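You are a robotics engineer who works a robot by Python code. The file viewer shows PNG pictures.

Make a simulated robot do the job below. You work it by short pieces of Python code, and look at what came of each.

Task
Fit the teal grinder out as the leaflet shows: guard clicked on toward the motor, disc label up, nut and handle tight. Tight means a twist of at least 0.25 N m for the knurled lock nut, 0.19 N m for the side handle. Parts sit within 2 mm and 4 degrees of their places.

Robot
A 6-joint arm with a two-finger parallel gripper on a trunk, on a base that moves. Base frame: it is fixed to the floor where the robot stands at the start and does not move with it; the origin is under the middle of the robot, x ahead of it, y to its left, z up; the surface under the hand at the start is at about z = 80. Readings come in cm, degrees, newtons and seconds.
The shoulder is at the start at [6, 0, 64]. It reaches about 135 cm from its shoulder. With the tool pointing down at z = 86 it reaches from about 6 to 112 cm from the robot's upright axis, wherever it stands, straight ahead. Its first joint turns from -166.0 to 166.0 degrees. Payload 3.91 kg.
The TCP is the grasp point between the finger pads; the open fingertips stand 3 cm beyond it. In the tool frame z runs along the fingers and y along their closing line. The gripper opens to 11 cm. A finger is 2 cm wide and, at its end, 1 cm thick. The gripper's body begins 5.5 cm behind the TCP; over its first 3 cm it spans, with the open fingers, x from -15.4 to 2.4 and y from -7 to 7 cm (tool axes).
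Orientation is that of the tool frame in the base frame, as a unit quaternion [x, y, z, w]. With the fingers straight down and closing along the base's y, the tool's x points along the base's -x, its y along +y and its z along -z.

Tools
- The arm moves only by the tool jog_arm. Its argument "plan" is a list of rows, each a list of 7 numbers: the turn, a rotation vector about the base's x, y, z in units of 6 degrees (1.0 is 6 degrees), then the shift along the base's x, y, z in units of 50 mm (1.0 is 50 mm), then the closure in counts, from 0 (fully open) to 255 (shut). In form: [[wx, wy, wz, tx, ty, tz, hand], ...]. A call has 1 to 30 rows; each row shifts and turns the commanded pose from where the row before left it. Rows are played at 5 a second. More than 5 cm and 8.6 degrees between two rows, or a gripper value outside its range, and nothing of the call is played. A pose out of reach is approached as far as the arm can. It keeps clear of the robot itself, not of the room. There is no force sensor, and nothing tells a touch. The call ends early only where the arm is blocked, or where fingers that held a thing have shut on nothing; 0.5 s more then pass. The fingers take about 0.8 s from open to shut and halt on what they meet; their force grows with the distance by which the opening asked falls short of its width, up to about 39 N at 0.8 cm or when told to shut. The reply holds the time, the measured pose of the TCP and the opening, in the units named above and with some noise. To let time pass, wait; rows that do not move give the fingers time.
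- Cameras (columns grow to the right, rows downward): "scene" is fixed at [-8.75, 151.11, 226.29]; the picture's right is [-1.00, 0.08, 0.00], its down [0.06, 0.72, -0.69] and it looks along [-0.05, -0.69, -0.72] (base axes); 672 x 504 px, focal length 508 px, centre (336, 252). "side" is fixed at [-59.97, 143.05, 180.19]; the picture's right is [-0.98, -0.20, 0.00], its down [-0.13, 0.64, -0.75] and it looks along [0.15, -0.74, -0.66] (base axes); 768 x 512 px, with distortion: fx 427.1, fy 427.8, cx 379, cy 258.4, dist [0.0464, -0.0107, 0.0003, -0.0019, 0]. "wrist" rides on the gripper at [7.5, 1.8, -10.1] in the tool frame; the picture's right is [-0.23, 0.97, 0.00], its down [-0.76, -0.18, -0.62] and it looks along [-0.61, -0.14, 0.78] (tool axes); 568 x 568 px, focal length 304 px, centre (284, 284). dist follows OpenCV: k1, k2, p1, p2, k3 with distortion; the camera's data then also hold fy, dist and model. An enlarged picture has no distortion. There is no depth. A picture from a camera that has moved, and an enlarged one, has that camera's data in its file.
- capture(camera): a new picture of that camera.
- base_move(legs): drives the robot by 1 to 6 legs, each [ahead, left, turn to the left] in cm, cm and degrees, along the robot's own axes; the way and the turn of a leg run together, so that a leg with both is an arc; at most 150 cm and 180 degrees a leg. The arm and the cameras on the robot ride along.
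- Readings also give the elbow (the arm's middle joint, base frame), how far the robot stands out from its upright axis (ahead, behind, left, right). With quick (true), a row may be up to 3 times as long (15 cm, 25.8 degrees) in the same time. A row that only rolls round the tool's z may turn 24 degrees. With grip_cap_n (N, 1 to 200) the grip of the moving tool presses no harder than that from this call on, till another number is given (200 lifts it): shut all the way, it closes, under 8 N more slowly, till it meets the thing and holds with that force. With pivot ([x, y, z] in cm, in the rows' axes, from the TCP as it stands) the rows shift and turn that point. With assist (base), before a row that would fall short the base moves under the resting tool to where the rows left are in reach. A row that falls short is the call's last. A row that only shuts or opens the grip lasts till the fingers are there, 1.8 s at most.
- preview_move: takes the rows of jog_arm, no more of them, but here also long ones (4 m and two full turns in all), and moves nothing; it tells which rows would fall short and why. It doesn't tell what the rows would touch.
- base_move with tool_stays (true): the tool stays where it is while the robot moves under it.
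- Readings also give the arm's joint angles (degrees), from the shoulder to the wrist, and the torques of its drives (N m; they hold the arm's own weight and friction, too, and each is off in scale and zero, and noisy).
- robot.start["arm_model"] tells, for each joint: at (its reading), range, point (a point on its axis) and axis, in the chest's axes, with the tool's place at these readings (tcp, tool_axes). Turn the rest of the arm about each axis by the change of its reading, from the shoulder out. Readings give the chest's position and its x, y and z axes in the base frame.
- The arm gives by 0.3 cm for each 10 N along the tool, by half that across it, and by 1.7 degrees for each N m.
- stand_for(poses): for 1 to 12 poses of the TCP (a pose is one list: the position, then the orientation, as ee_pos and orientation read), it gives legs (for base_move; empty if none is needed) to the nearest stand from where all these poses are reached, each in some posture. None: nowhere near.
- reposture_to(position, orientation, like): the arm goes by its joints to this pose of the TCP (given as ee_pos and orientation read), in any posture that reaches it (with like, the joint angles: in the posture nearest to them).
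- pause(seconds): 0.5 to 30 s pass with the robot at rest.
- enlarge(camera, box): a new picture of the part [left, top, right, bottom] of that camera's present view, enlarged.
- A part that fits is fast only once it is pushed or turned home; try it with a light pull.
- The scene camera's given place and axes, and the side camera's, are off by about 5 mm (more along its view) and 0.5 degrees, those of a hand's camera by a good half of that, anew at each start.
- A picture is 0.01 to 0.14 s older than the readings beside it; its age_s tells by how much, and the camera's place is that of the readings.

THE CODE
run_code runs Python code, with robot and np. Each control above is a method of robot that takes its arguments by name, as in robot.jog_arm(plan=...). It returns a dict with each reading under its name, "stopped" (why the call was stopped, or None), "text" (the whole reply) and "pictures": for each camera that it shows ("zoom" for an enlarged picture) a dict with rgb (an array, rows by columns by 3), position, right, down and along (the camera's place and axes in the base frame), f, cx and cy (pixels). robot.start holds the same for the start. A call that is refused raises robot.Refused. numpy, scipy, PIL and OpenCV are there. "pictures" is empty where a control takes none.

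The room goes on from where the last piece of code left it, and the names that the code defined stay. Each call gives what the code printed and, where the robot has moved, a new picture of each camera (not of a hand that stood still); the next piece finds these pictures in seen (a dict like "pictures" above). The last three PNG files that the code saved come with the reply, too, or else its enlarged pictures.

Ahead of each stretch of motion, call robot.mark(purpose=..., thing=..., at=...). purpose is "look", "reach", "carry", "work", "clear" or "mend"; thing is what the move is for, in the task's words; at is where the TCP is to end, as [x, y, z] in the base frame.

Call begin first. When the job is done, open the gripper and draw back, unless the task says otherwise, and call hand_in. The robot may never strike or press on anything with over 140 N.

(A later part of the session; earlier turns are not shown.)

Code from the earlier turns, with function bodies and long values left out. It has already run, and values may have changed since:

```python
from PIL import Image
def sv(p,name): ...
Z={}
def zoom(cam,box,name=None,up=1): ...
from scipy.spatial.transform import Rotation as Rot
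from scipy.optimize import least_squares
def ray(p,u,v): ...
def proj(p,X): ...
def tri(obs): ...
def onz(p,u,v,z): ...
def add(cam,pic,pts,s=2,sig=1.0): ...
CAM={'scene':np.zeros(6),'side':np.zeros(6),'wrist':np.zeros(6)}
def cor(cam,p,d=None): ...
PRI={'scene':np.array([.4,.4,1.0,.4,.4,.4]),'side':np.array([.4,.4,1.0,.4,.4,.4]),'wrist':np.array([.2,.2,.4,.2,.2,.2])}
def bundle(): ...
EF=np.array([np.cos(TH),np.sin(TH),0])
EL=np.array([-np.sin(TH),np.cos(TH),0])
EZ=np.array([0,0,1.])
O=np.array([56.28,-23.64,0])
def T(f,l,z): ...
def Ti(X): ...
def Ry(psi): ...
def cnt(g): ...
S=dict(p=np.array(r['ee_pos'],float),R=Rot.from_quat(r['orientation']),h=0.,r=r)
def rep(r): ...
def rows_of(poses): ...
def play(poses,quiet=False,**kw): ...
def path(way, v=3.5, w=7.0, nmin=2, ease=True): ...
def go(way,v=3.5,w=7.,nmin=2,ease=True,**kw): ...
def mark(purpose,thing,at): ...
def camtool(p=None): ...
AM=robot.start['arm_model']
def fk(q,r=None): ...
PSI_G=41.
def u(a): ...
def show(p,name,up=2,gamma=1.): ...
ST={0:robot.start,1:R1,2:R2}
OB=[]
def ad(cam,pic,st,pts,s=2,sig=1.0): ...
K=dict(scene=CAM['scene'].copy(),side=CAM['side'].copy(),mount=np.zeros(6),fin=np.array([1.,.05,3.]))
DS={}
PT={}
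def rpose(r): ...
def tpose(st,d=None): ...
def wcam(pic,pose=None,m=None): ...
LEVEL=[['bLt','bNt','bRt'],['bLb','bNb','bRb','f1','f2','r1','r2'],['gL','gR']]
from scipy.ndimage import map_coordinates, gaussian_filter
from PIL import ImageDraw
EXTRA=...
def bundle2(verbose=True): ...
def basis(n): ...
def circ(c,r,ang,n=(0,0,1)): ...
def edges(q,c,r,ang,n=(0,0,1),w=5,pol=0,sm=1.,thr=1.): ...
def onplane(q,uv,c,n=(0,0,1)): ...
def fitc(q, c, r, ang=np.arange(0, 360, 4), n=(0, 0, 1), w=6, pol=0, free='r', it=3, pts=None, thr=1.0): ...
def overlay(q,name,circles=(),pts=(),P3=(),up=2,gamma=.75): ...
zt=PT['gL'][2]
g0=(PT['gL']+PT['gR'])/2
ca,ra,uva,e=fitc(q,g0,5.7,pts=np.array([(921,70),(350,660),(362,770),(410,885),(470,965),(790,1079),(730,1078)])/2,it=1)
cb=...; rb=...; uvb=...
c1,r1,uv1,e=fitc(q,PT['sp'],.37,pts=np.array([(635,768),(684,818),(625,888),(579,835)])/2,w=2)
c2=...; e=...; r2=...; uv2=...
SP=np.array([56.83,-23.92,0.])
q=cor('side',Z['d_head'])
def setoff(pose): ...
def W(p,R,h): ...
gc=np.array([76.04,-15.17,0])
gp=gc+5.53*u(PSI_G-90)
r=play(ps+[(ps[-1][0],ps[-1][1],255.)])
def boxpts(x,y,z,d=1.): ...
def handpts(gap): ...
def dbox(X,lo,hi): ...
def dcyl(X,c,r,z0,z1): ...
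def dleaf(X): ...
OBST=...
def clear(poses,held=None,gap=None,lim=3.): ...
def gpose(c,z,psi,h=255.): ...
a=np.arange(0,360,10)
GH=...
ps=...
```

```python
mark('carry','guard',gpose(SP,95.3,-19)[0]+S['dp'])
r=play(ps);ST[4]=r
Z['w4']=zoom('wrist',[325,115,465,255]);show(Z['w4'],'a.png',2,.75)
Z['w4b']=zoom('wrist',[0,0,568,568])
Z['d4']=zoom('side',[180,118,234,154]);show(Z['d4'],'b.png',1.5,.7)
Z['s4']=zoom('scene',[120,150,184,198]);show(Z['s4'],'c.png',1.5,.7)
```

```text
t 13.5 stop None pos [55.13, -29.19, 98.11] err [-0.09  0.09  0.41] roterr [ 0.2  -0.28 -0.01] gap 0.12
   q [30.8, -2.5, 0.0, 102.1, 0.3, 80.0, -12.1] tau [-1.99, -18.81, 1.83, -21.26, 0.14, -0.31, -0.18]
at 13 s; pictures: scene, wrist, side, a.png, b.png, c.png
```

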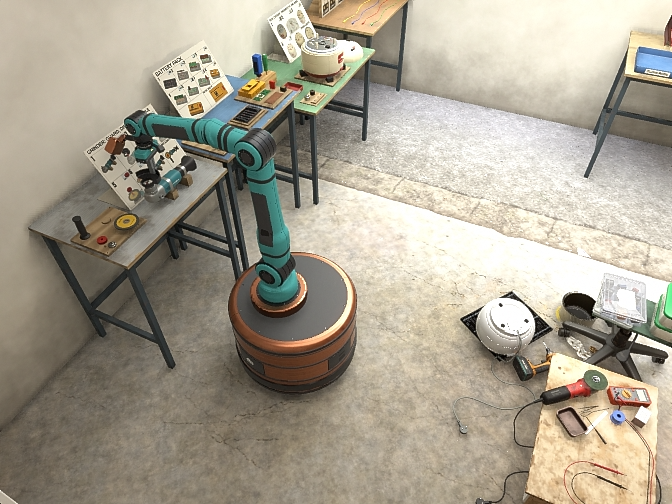

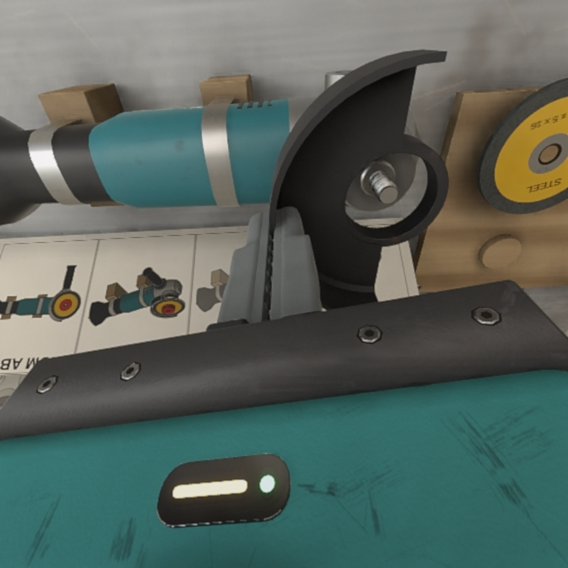

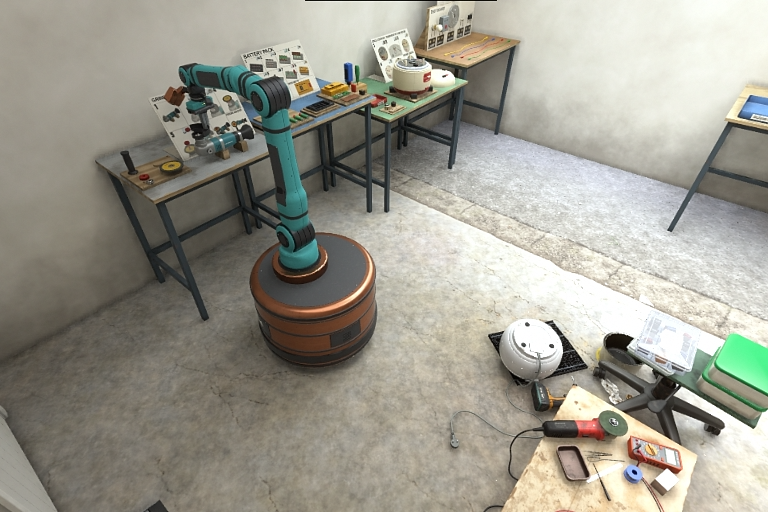

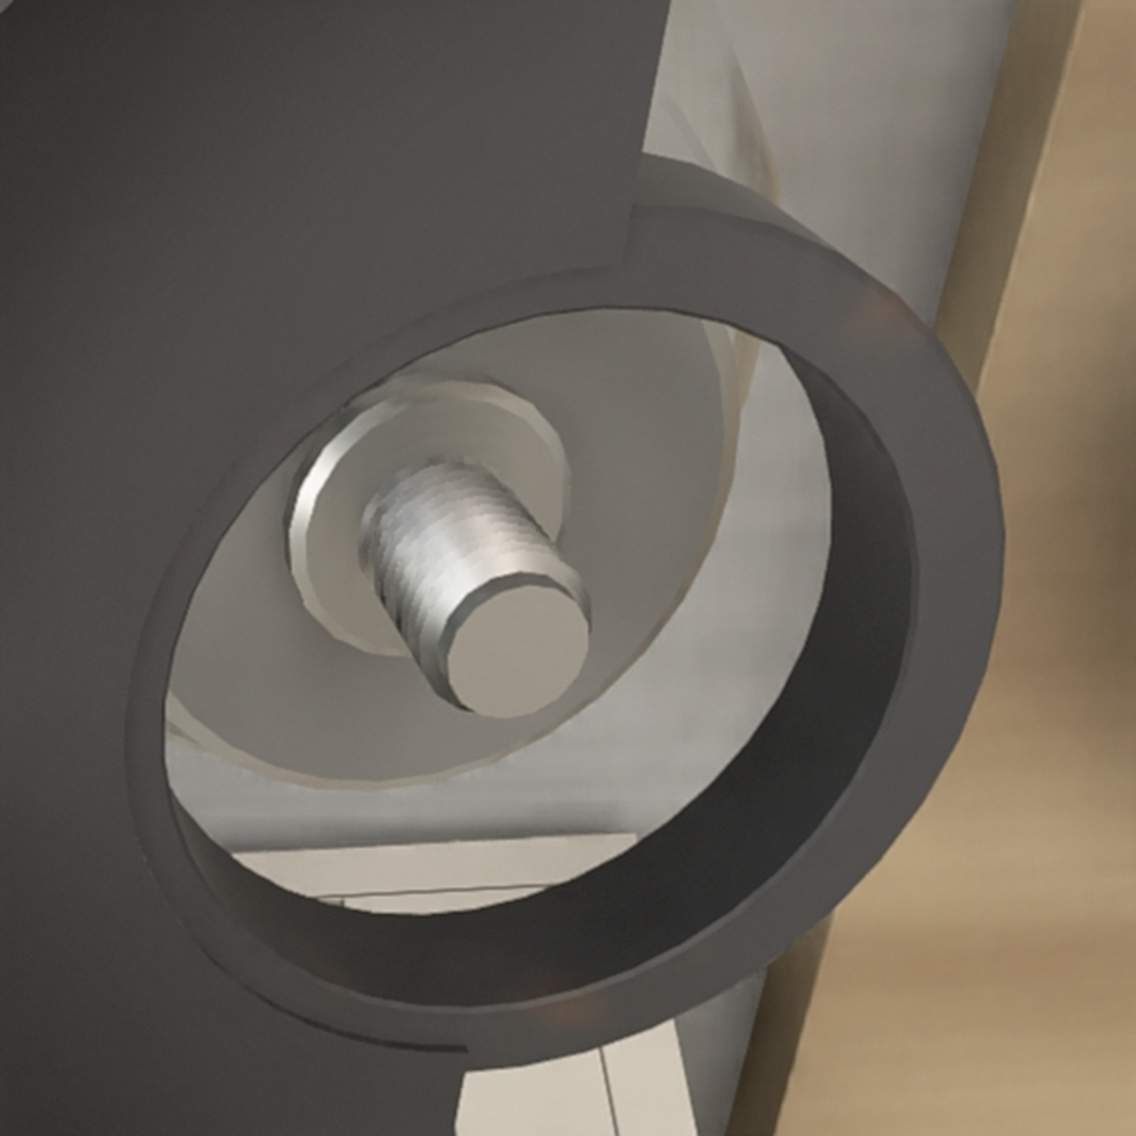

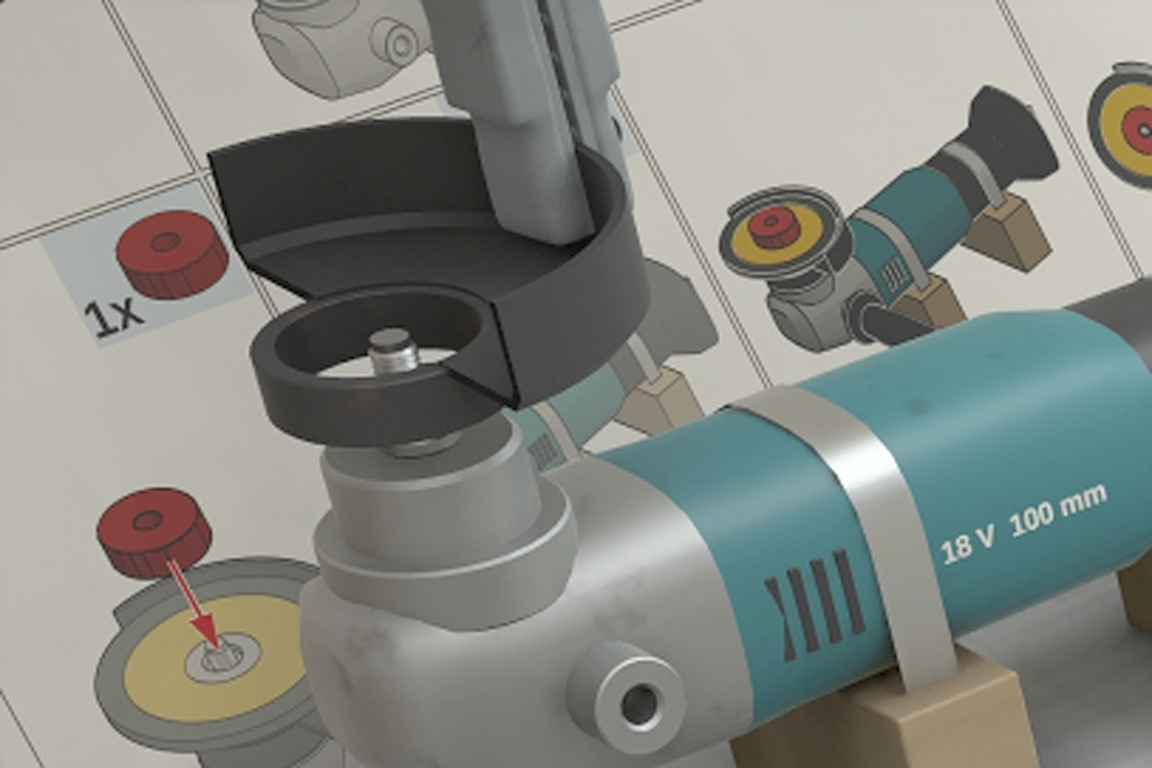

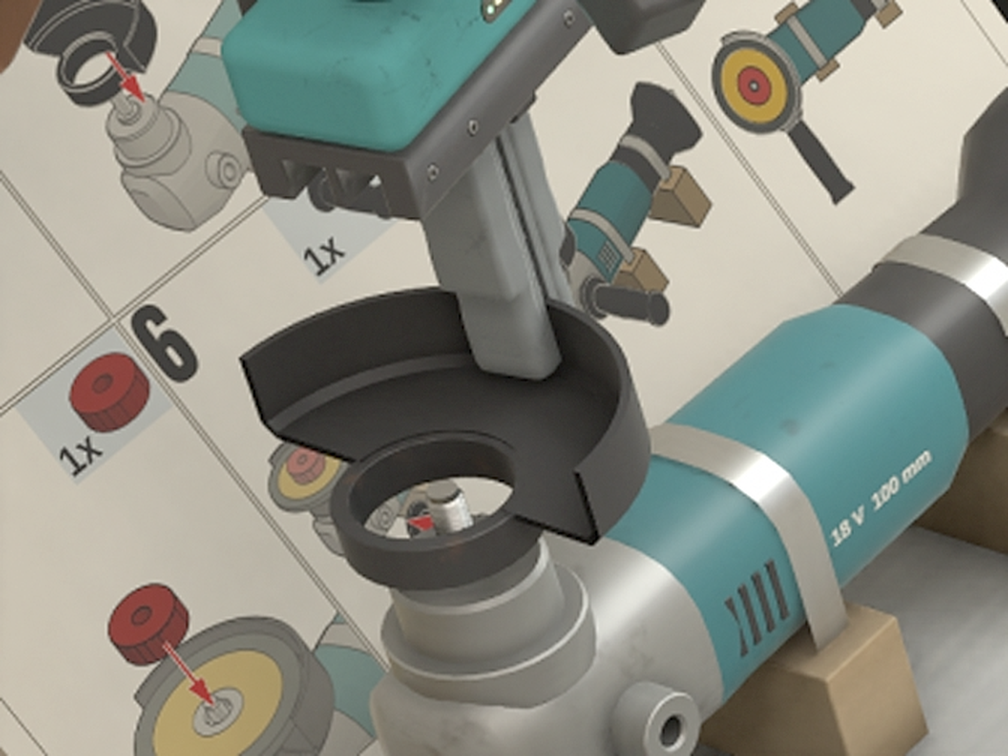

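```python
Z['w4l']=zoom('wrist',[0,50,290,340]);show(Z['w4l'],'a.png',2,.75)
Z['w4r']=zoom('wrist',[318,30,568,280]);show(Z['w4r'],'b.png',2,.75)
Z['d4g']=zoom('side',[150,62,246,126]);show(Z['d4g'],'c.png',2,.8)
```

```text
at 13 s; pictures: a.png, b.png, c.png
```

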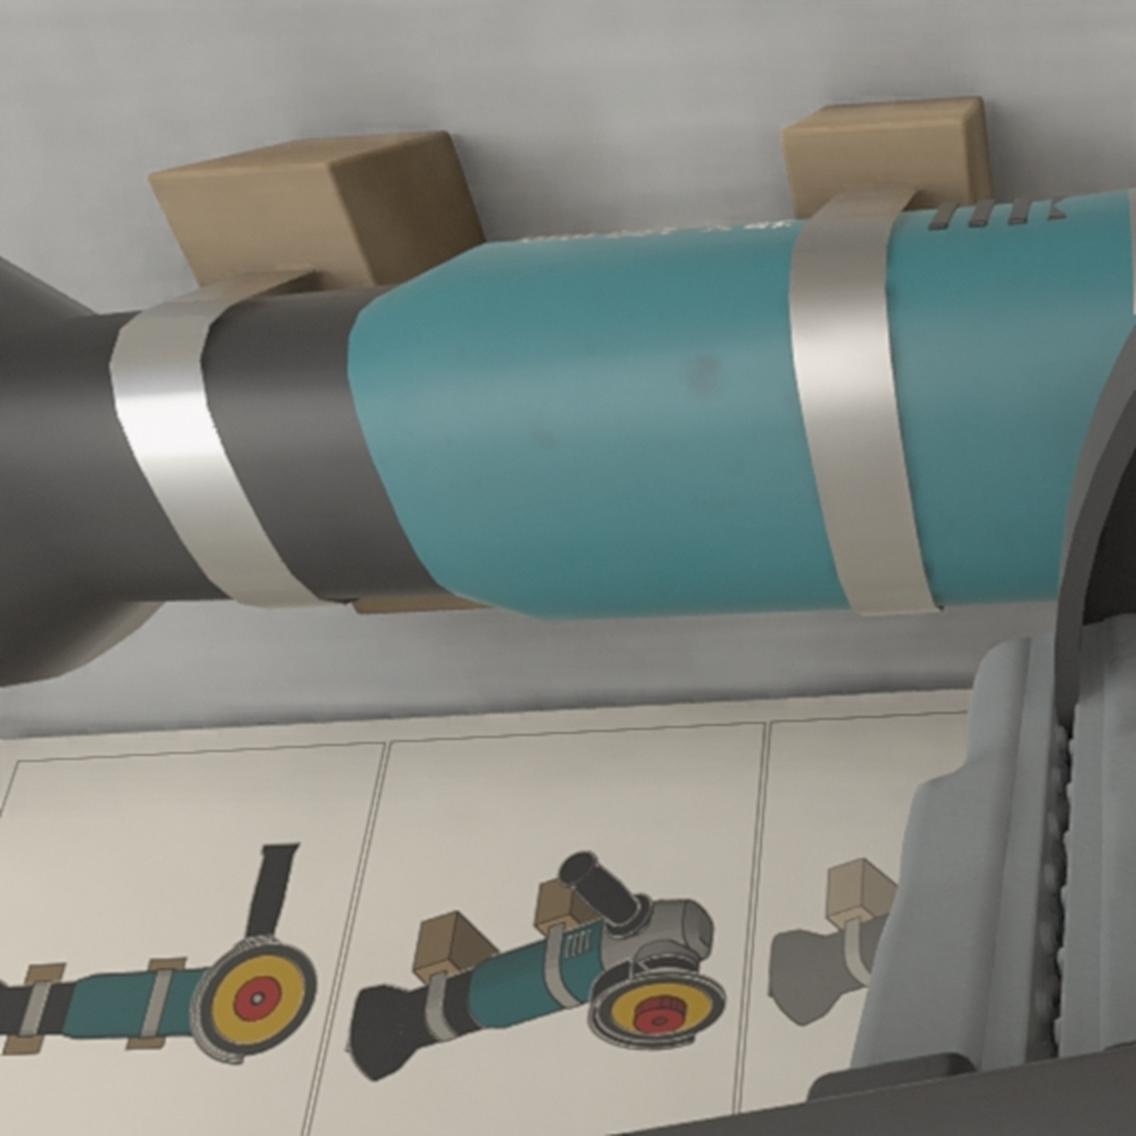

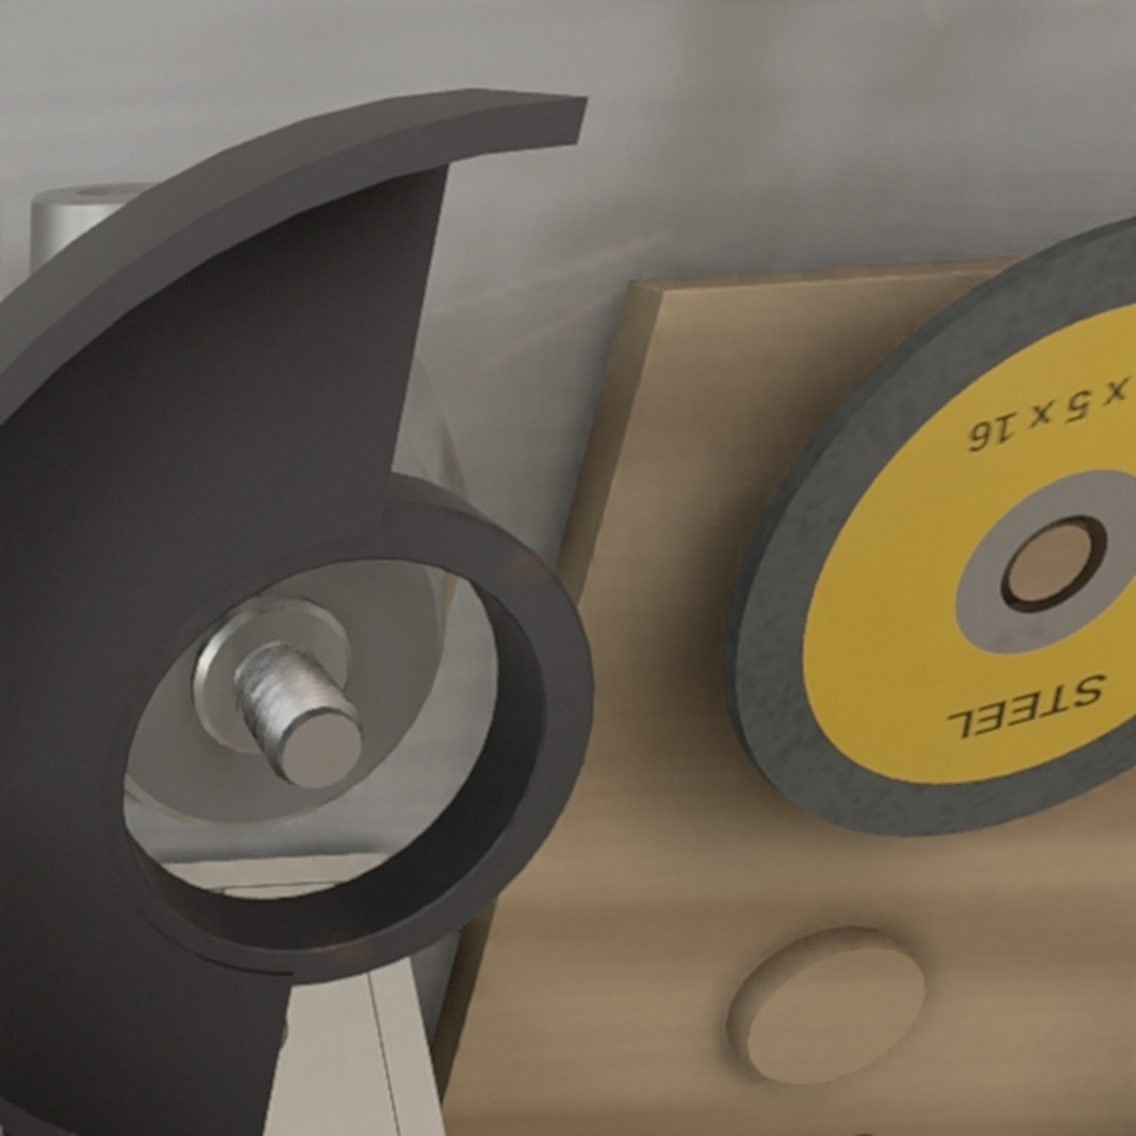

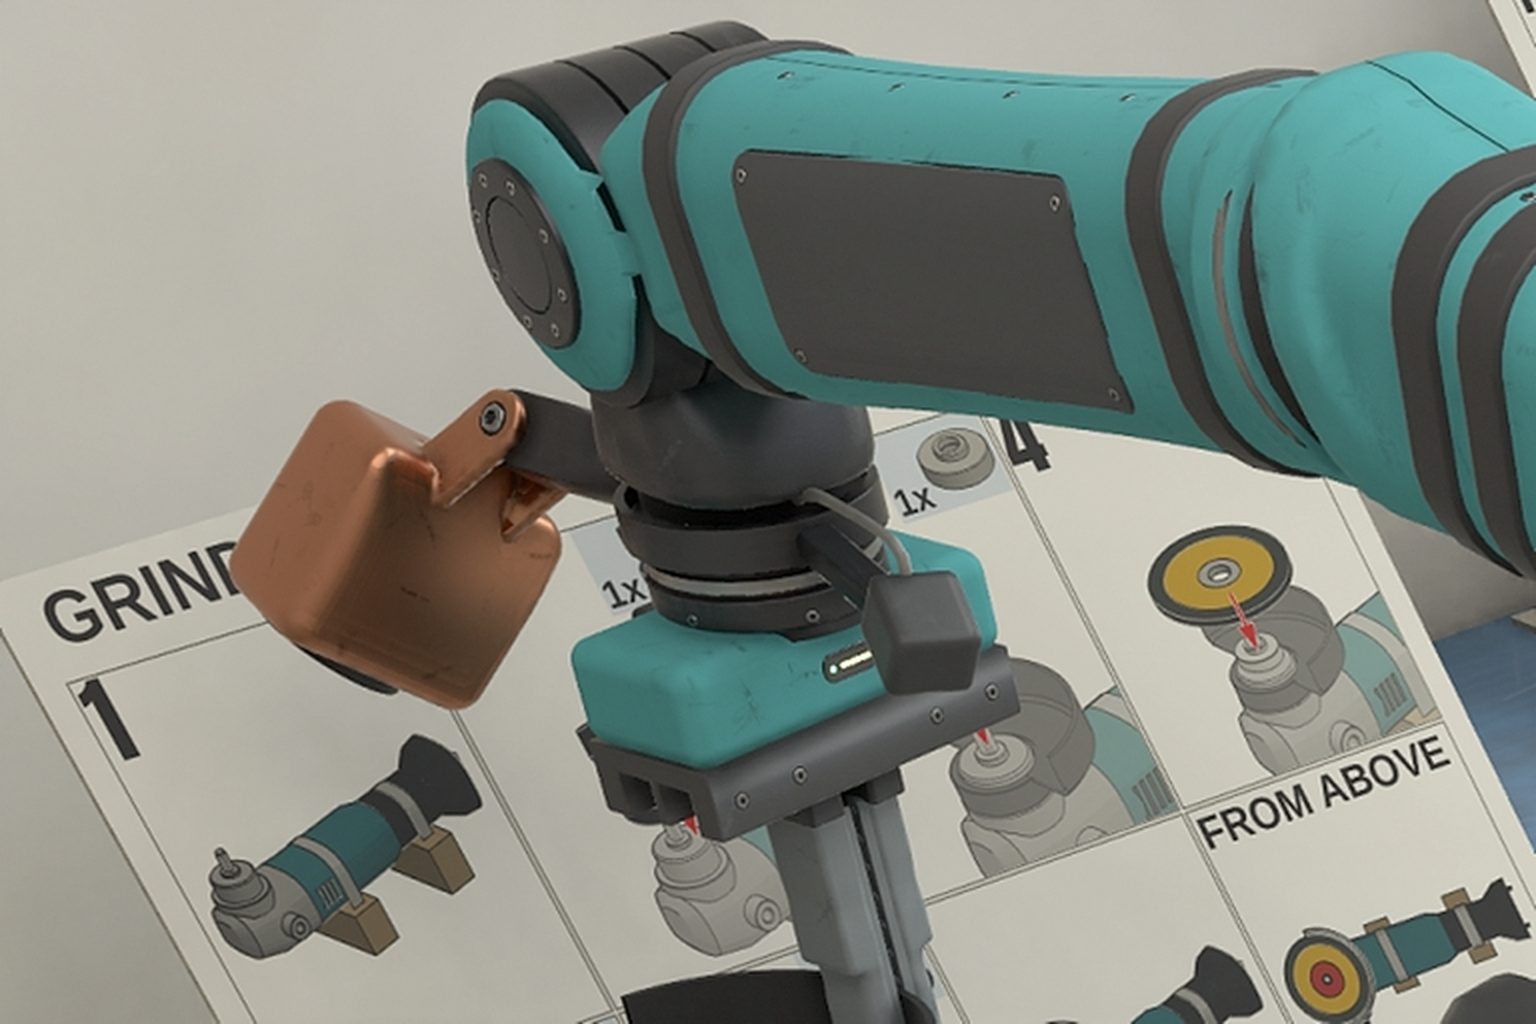

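```python
ad('wrist',Z['w4l'],4,dict(r4=(149,177),r3=(329,164),r1=(448,130),f4=(781,130),f3=(965,120),f1=(982,96),j78=(388,742),j67=(768,722)),sig=.8)
ad('wrist',Z['w4r'],4,dict(bRt=(663,292),bRb=(632,281),disc=(1054,563),g4R=(582,120)))
ad('wrist',Z['w4'],4,dict(sp=(518,651),lBL=(635,834)))
ad('side',Z['d4g'],4,dict(T_cu=(491,416),T_a=(692,621),T_s4=(742,800),T_s3=(800,774),T_s2=(937,716),T_s1=(992,692)))
ad('scene',Z['s4'],4,dict(T_s4=(433,171),T_s3=(473,127),T_s2=(569,18),g4R=(578,473),g4L=(243,357),sp=(443,491),hole=(670,727)),s=1.5)
ad('side',Z['d4'],4,dict(g4R=(493,302),g4L=(210,154),sp=(390,335),hole=(639,704)),s=1.5,sig=1.3)
bundle2()
for n in ['sp','hole','g4L','g4R']: print(n,PT[n],Ti(PT[n]))
print('mid',(PT['g4L']+PT['g4R'])/2,np.degrees(np.arctan2(*(PT['g4L']-PT['g4R'])[[1,0]])),np.degrees(np.arctan2(*(PT['f3']-PT['r4'])[[1,0]]))-90)
def fitm(items,c,n=(0,0,1),tilt=False,it=3,w=4,rfree=(),zfree=()):
    # items: (q, key, r, dz, angles, pol): coaxial circles seen in several pictures
    c=np.array(c,float);n=np.array(n,float);Rr={i[1]:i[2] for i in items};Dz={i[1]:i[3] for i in items};rfree=list(rfree);zfree=list(zfree)
    for k in range(it):
        a,b,n=basis(n)
        UV=[edges(q,c+Dz[key]*n,Rr[key],ang,n,w if k==0 else min(w,2.5),pol,thr=.6) for q,key,_,_,ang,pol in items]
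        def un(x):
            nn=n+(x[3]*a+x[4]*b if tilt else 0);rr=dict(Rr);dz=dict(Dz)
            for j,kk in enumerate(rfree): rr[kk]+=x[5+j]
            for j,kk in enumerate(zfree): dz[kk]+=x[5+len(rfree)+j]
            return c+x[:3],nn/np.linalg.norm(nn),rr,dz
        def f(x):
            cc,nn,rr,dz=un(x);out=[]
            for (q,key,*_),uv in zip(items,UV):
                if not len(uv): continue
                c1=cc+dz[key]*nn;d=onplane(q,uv,c1,nn)-c1;d/=np.linalg.norm(d,axis=1)[:,None];X=c1+rr[key]*d
                x0=proj(q,X);tg=proj(q,X+.01*np.cross(nn,d))-x0;tg/=np.linalg.norm(tg,axis=1)[:,None];e=uv-x0
                out.append(e[:,0]*tg[:,1]-e[:,1]*tg[:,0])
            return np.concatenate(out+[x[3:5]*1e-3])
        s=least_squares(f,np.zeros(5+len(rfree)+len(zfree)),loss='soft_l1',f_scale=.5);s=least_squares(f,s.x,loss='cauchy',f_scale=.6);c,n,Rr,Dz=un(s.x)
    print('c',np.array2string(c,precision=3),'n(deg)',np.degrees(n),{k:round(float(v),3) for k,v in Rr.items()},{k:round(float(v),3) for k,v in Dz.items()},'med',round(float(np.median(np.abs(s.fun))),2),[len(x) for x in UV])
    return c,n,Rr,Dz,UV
qw=wcam(Z['w4'],tpose(4));qd=cor('side',Z['d4']);qs=cor('scene',Z['s4'])
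cb,rb,uvb,e=fitc(qw,SP+94.6*EZ,2.145,pts=np.array([(912,570),(460,1006),(700,925),(800,355),(200,870),(870,750)])/2,it=1,free='z');print(cb,rb,e)
A=np.arange(0,360,4)
c,n,Rr,Dz,UV=fitm([(qw,'in',2.145,0,A,0),(qd,'in',2.145,0,np.arange(60,200,4),0),(qs,'in',2.145,0,np.arange(40,190,4),0),(qw,'out',2.6,0,np.arange(-20,110,4),1)],cb,rfree=['in','out'])
overlay(qw,'a.png',[(c,Rr['in']),(c,Rr['out']),(c-1.4*EZ,Rr['in']),(PT['sp'],.4),(PT['sp']-2.3*EZ,1.95)],np.vstack([UV[0],UV[3]]))
overlay(qd,'b.png',[(c,Rr['in']),(c,Rr['out']),(c-1.4*EZ,Rr['out']),(PT['sp'],.4),(PT['sp']-2.3*EZ,1.95),(PT['sp']-4.1*EZ,2.1)],UV[1],up=1.5)
```

```text
rms 0.6989353426539886 [('scene', 'sp', 0, 2.8), ('scene', 'hole', 4, 1.9), ('scene', 'f3', 0, 1.8), ('wrist', 'lBL', 1, 1.7), ('side', 'sp', 4, 1.6), ('wrist', 'f3', 4, 1.6)]
{'scene': array([ 0.13,  0.07,  0.53,  0.43, -0.14, -0.18]), 'side': array([ 0.06, -0.17, -0.17,  0.38,  0.19, -0.11]), 'mount': array([-0.62,  0.14, -0.19,  0.05, -0.09,  0.17]), 'fin': array([0.96, 0.08, 3.  ])}
{0: array([-0.01,  0.02,  0.05,  0.08, -0.09, -0.07]), 1: array([-0.02,  0.01, -0.01,  0.04,  0.12, -0.04]), 2: array([-0.02, -0.04, -0.1 ,  0.02, -0.02, -0.1 ]), 4: array([ 0.06,  0.01,  0.04, -0.11,  0.07,  0.11])}
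sd mount [0.04 0.02 0.06 0.07 0.12 0.08]
sp [ 56.81 -23.95  94.53] [ 0.61 -0.01 94.53]
hole [ 52.49 -22.94  86.92] [-3.66 -1.23 86.92]
g4L [ 61.88 -26.8   97.01] [ 6.43 -0.03 97.01]
g4R [ 52.21 -21.18  96.99] [-4.75  0.17 96.99]
mid [ 57.05 -23.99  97.  ] -30.139907890295213 -29.09555826627684
[ 57.03 -23.96  94.61] 2.145 0.006514630993701864
c [ 57.057 -23.969  94.587] n(deg) [ 0.   0.  57.3] {'in': 2.139, 'out': 2.644} {'in': 0.0, 'out': 0.0} med 0.14 [79, 33, 38, 32]
at 13 s; pictures: a.png, b.png
```

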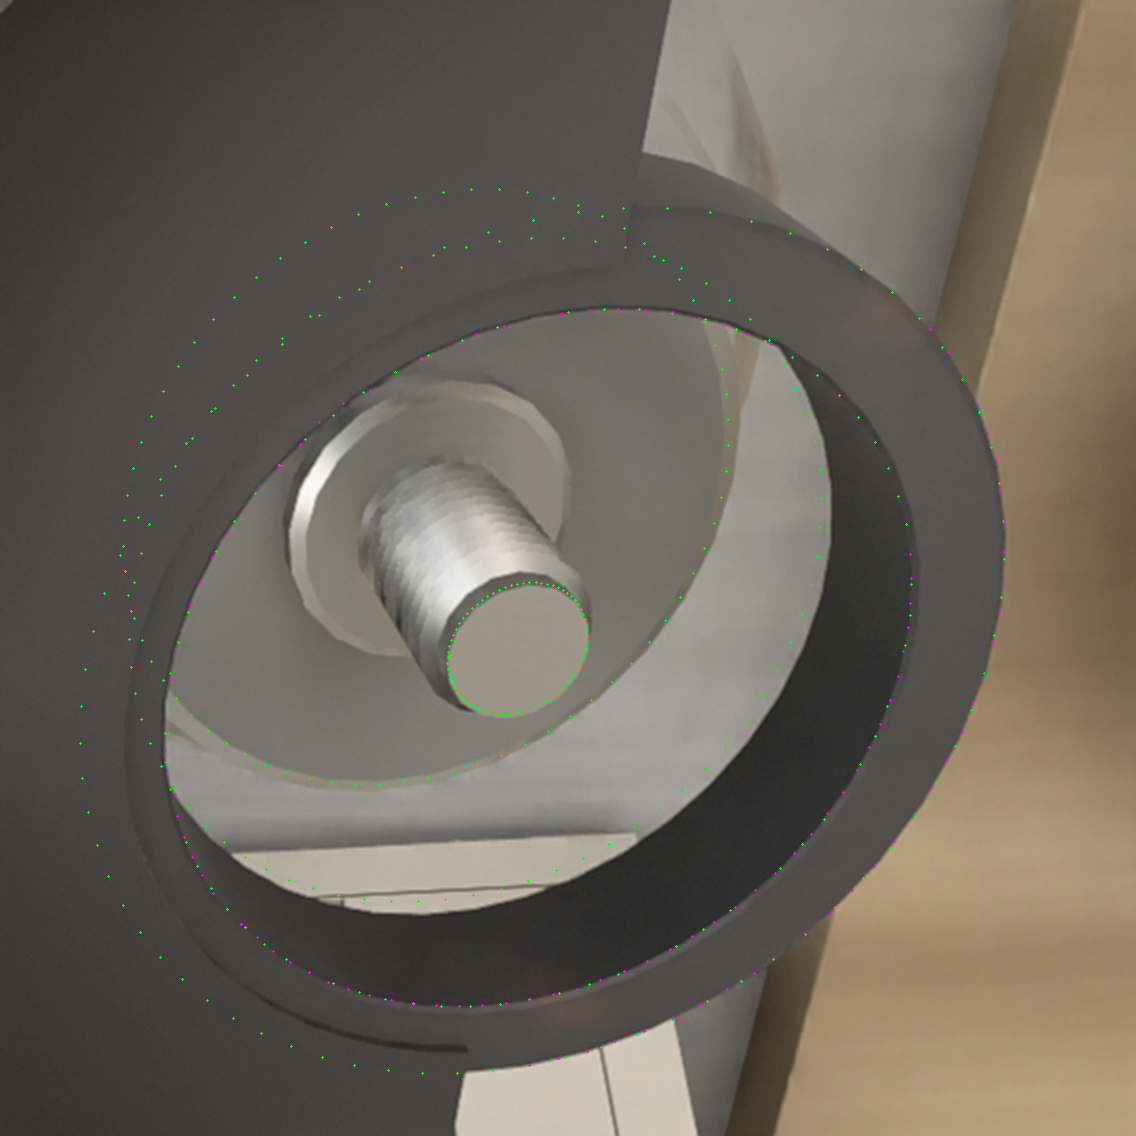

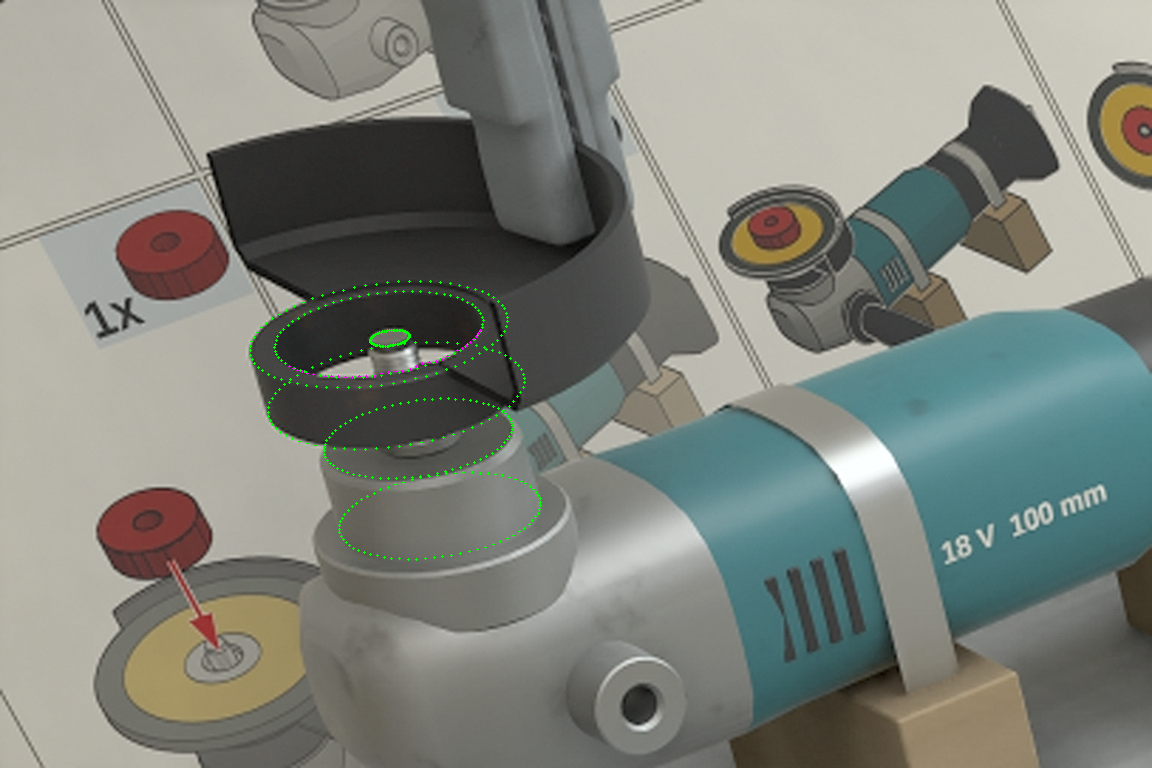

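```python
X=onplane(wcam(Z['w4r'],tpose(4)),np.array([(448,163),(392,470),(291,987),(262,1136)])/2,[0,0,94.57]);print(X,np.degrees(np.arctan2(*(X[-1]-X[0])[[1,0]])))
def rel(d,rv=(0,0,0),piv=None,h=None,base=None):
    p,R,hh=base if base is not None else (S['p'],S['R'],S['h']);Q=Rot.from_rotvec(np.radians(rv));piv=np.zeros(3) if piv is None else np.asarray(piv,float)
    return (p+piv-Q.apply(piv)+np.asarray(d,float),Q*R,hh if h is None else float(h))
def jac(r):
    q=r['joint angles'];ax=[np.array(a,float) for a in AM['axis']];pt=[np.array(a,float) for a in AM['point']];tcp=np.array(AM['tcp'],float)
    for i in range(7):
        if not ax[i].any(): continue
        Q=Rot.from_rotvec(ax[i]/np.linalg.norm(ax[i])*np.radians(q[i]-AM['at'][i]))
        for j in range(i+1,7): ax[j]=Q.apply(ax[j]);pt[j]=pt[i]+Q.apply(pt[j]-pt[i])
        tcp=pt[i]+Q.apply(tcp-pt[i])
    C=np.array(r['chest axes']).T
    return np.array([np.concatenate([C@np.cross(ax[i],tcp-pt[i])/100,C@ax[i]]) for i in(0,1,3,4,5,6)])
def force(r,r0):
    # what the arm exerts, against the reading r0
    d=(np.array(r['joint torques'])-r0['joint torques'])[[0,1,3,4,5,6]];J=jac(r)
    F=np.linalg.solve(J[:3,:3],d[:3]);print('   dtau',d,'F',F,'F(f,l,z)',np.array([F@EF,F@EL,F[2]]));return F
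SP=np.array([56.81,-23.95,0.]);setoff(tpose(4))
piv=c-tpose(4)[0];d=SP-c;d[2]=-.45
w1=rel(d,(0,0,.9),piv);w2=rel((0,0,-.5),base=w1);w3=rel((0,0,-1.7),base=w1)
r0=S['r']
r=go([w1,w2,w3],v=.4);force(r,r0);ST[5]=r
Z['w5']=zoom('wrist',[325,115,465,255]);show(Z['w5'],'a.png',1.5,.75)
Z['d5']=zoom('side',[180,118,234,154]);show(Z['d5'],'b.png',1.5,.7)
```

```text
[[ 52.55 -21.34  94.57]
 [ 54.55 -22.47  94.57]
 [ 59.37 -25.26  94.57]
 [ 61.3  -26.38  94.57]] -29.914758511212284
offset [-0.02  0.1   0.45] [ 0.09 -0.21  0.09]
t 15.3 stop None pos [54.94, -29.21, 95.68] err [-0.11  0.08  0.13] roterr [ 0.07 -0.38  0.03] gap 0.12
   q [30.9, -2.5, 0.0, 104.6, 0.3, 77.4, -13.0] tau [-1.05, -18.36, 2.44, -19.87, 0.2, 0.32, -0.2]
   dtau [ 0.94  0.45  1.39  0.06  0.63 -0.02] F [-2.26 -0.58 -1.72] F(f,l,z) [-1.69 -1.61 -1.72]
at 15 s; pictures: scene, wrist, side, a.png, b.png
```

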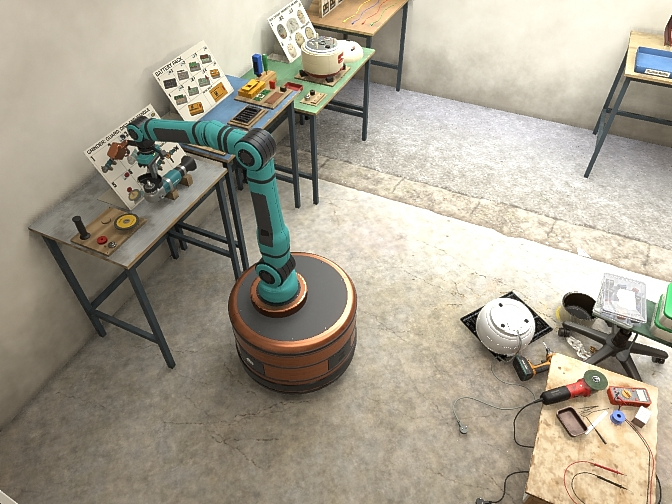

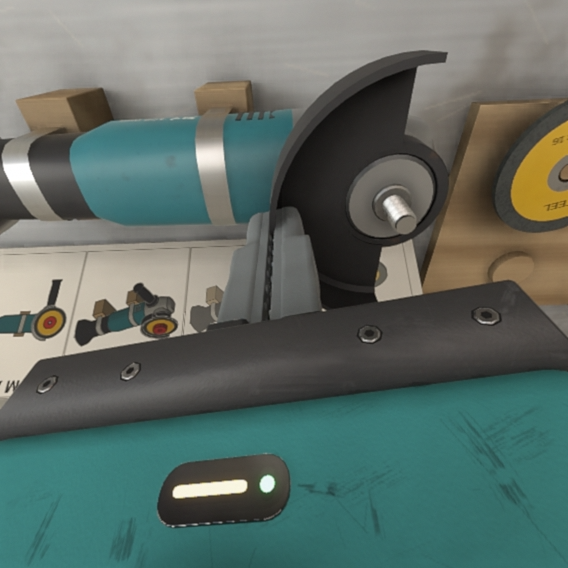

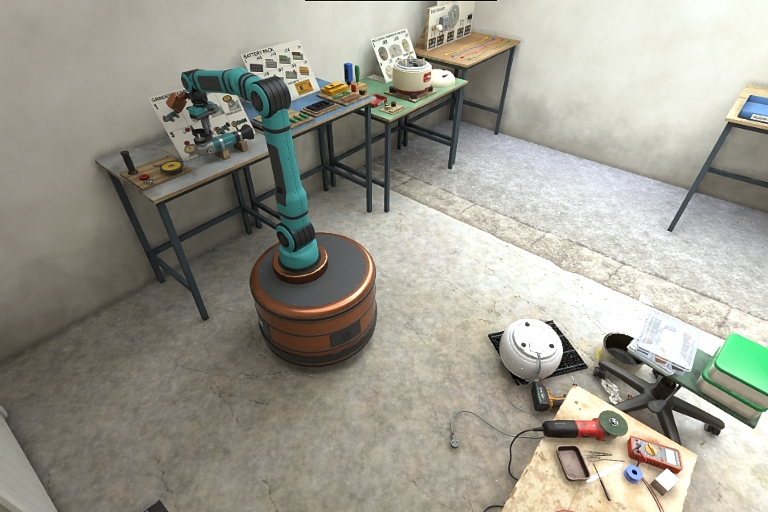

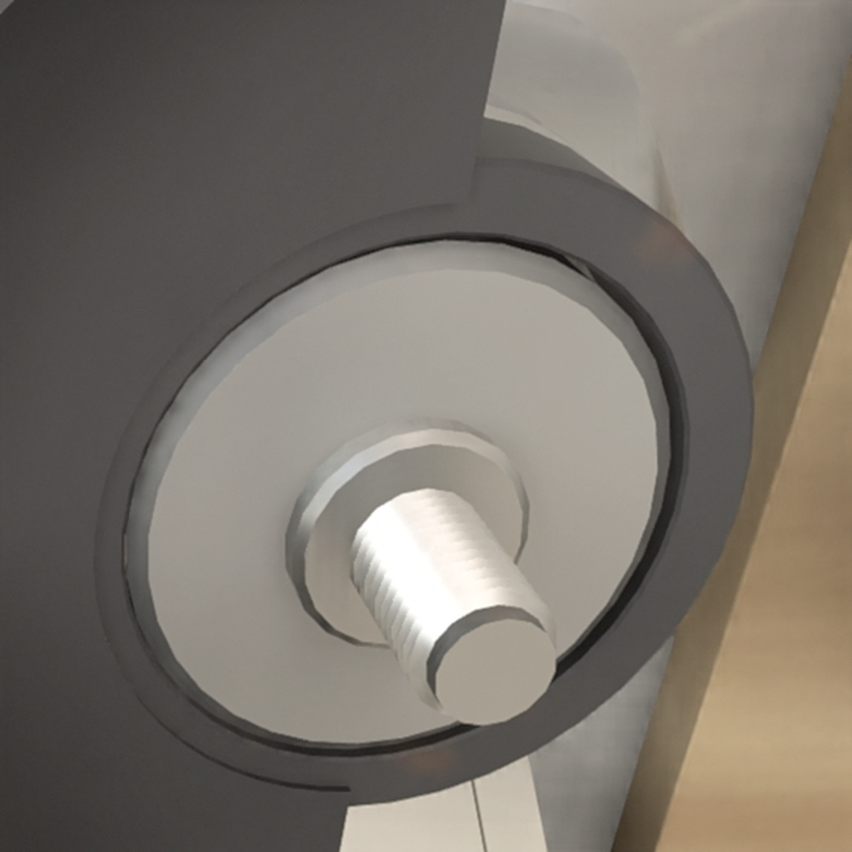

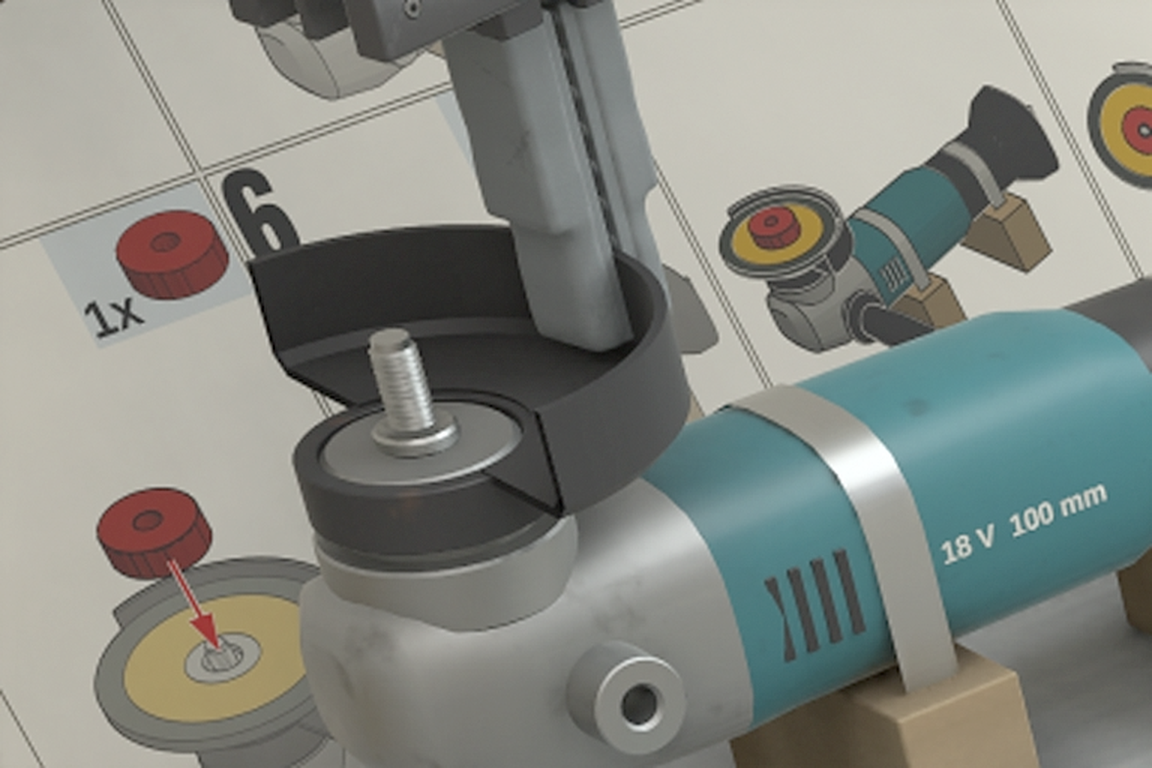

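```python
mark('work','guard',np.array(r['ee_pos'])-[0,0,.4])
r0=r
r=go([rel((0,0,-.9))],v=.2,nmin=4);force(r,r0);ST[6]=r
Z['w6']=zoom('wrist',[325,115,465,255]);show(Z['w6'],'a.png',1.5,.75)
Z['d6']=zoom('side',[180,118,234,154]);show(Z['d6'],'b.png',1.5,.7)
```

```text
t 16.7 stop None pos [54.91, -29.1, 95.39] err [-0.14  0.19  0.74] roterr [ 0.24 -0.05 -0.08] gap 0.12
   q [30.9, -2.4, 0.0, 104.9, 0.3, 77.0, -12.9] tau [-1.54, -14.76, 2.13, -14.66, -0.12, 0.73, -0.34]
   dtau [-0.49  3.6   5.21 -0.32  0.41 -0.14] F [-2.14  2.27 -8.01] F(f,l,z) [-2.97  0.95 -8.01]
at 17 s; pictures: scene, wrist, side, a.png, b.png
```

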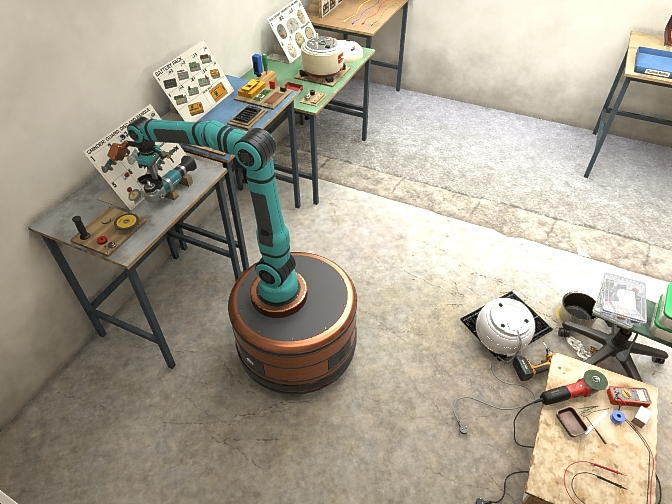

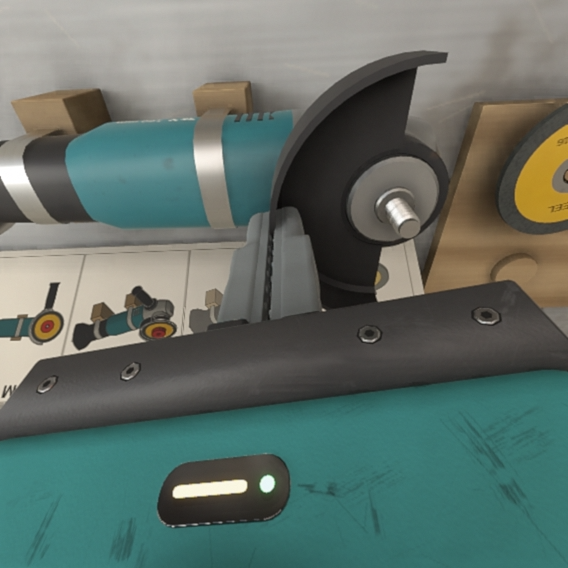

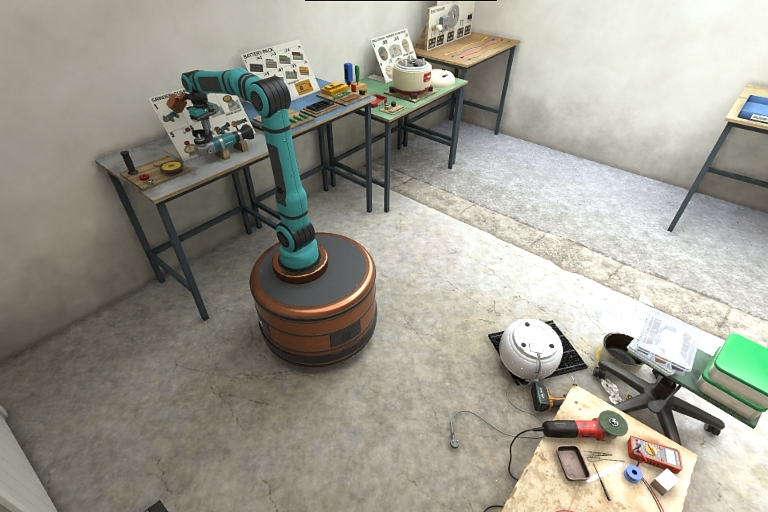

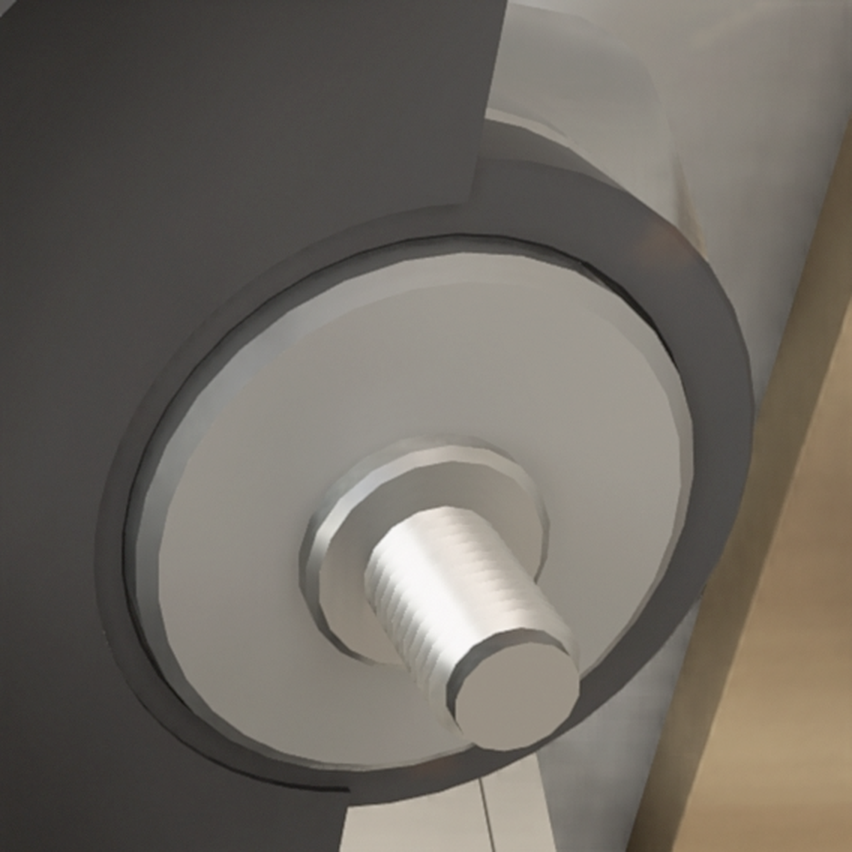

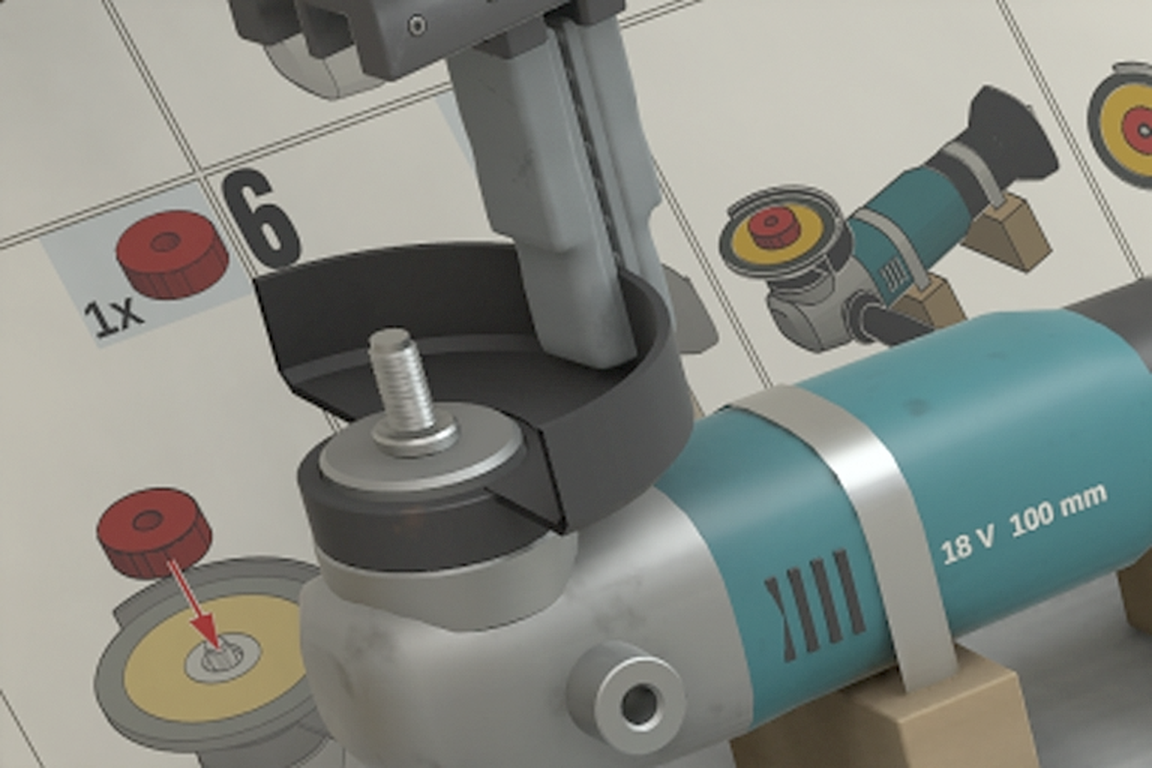

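```python
r=go([rel((0,0,-.4))],v=.2);force(r,r0)
Z['d6b']=zoom('side',[180,118,234,154])
r=go([rel((0,0,1.3))],v=.35);force(r,r0);force(r,ST[4]);ST[7]=r
Z['w7']=zoom('wrist',[325,115,465,255]);show(Z['w7'],'a.png',1.5,.75)
Z['d7']=zoom('side',[180,118,234,154]);show(Z['d7'],'b.png',1.5,.7)
```

```text
t 17.8 stop None pos [54.91, -29.1, 95.39] err [-0.14  0.19  1.14] roterr [ 0.24 -0.05 -0.08] gap 0.12
   q [31.0, -2.3, 0.0, 104.9, 0.3, 77.0, -12.9] tau [-0.81, -10.29, 2.92, -8.75, -0.09, 0.45, -0.34]
   dtau [ 0.24  8.07 11.12 -0.29  0.13 -0.14] F [ -5.18   2.59 -17.42] F(f,l,z) [ -5.79  -0.26 -17.42]
t 19.2 stop None pos [54.92, -29.09, 95.42] err [-0.13  0.2  -0.13] roterr [ 0.25  0.06 -0.08] gap 0.12
   q [31.0, -2.4, 0.0, 104.9, 0.3, 77.1, -12.9] tau [0.19, -20.45, 1.91, -25.66, -0.65, -0.38, -0.26]
   dtau [ 1.24 -2.09 -5.79 -0.85 -0.7  -0.06] F [ 4.45 -5.2   7.3 ] F(f,l,z) [ 6.42 -2.38  7.3 ]
   dtau [ 2.18 -1.64 -4.4  -0.79 -0.07 -0.08] F [ 2.19 -5.78  5.59] F(f,l,z) [ 4.72 -3.99  5.59]
at 19 s; pictures: scene, wrist, side, a.png, b.png
```

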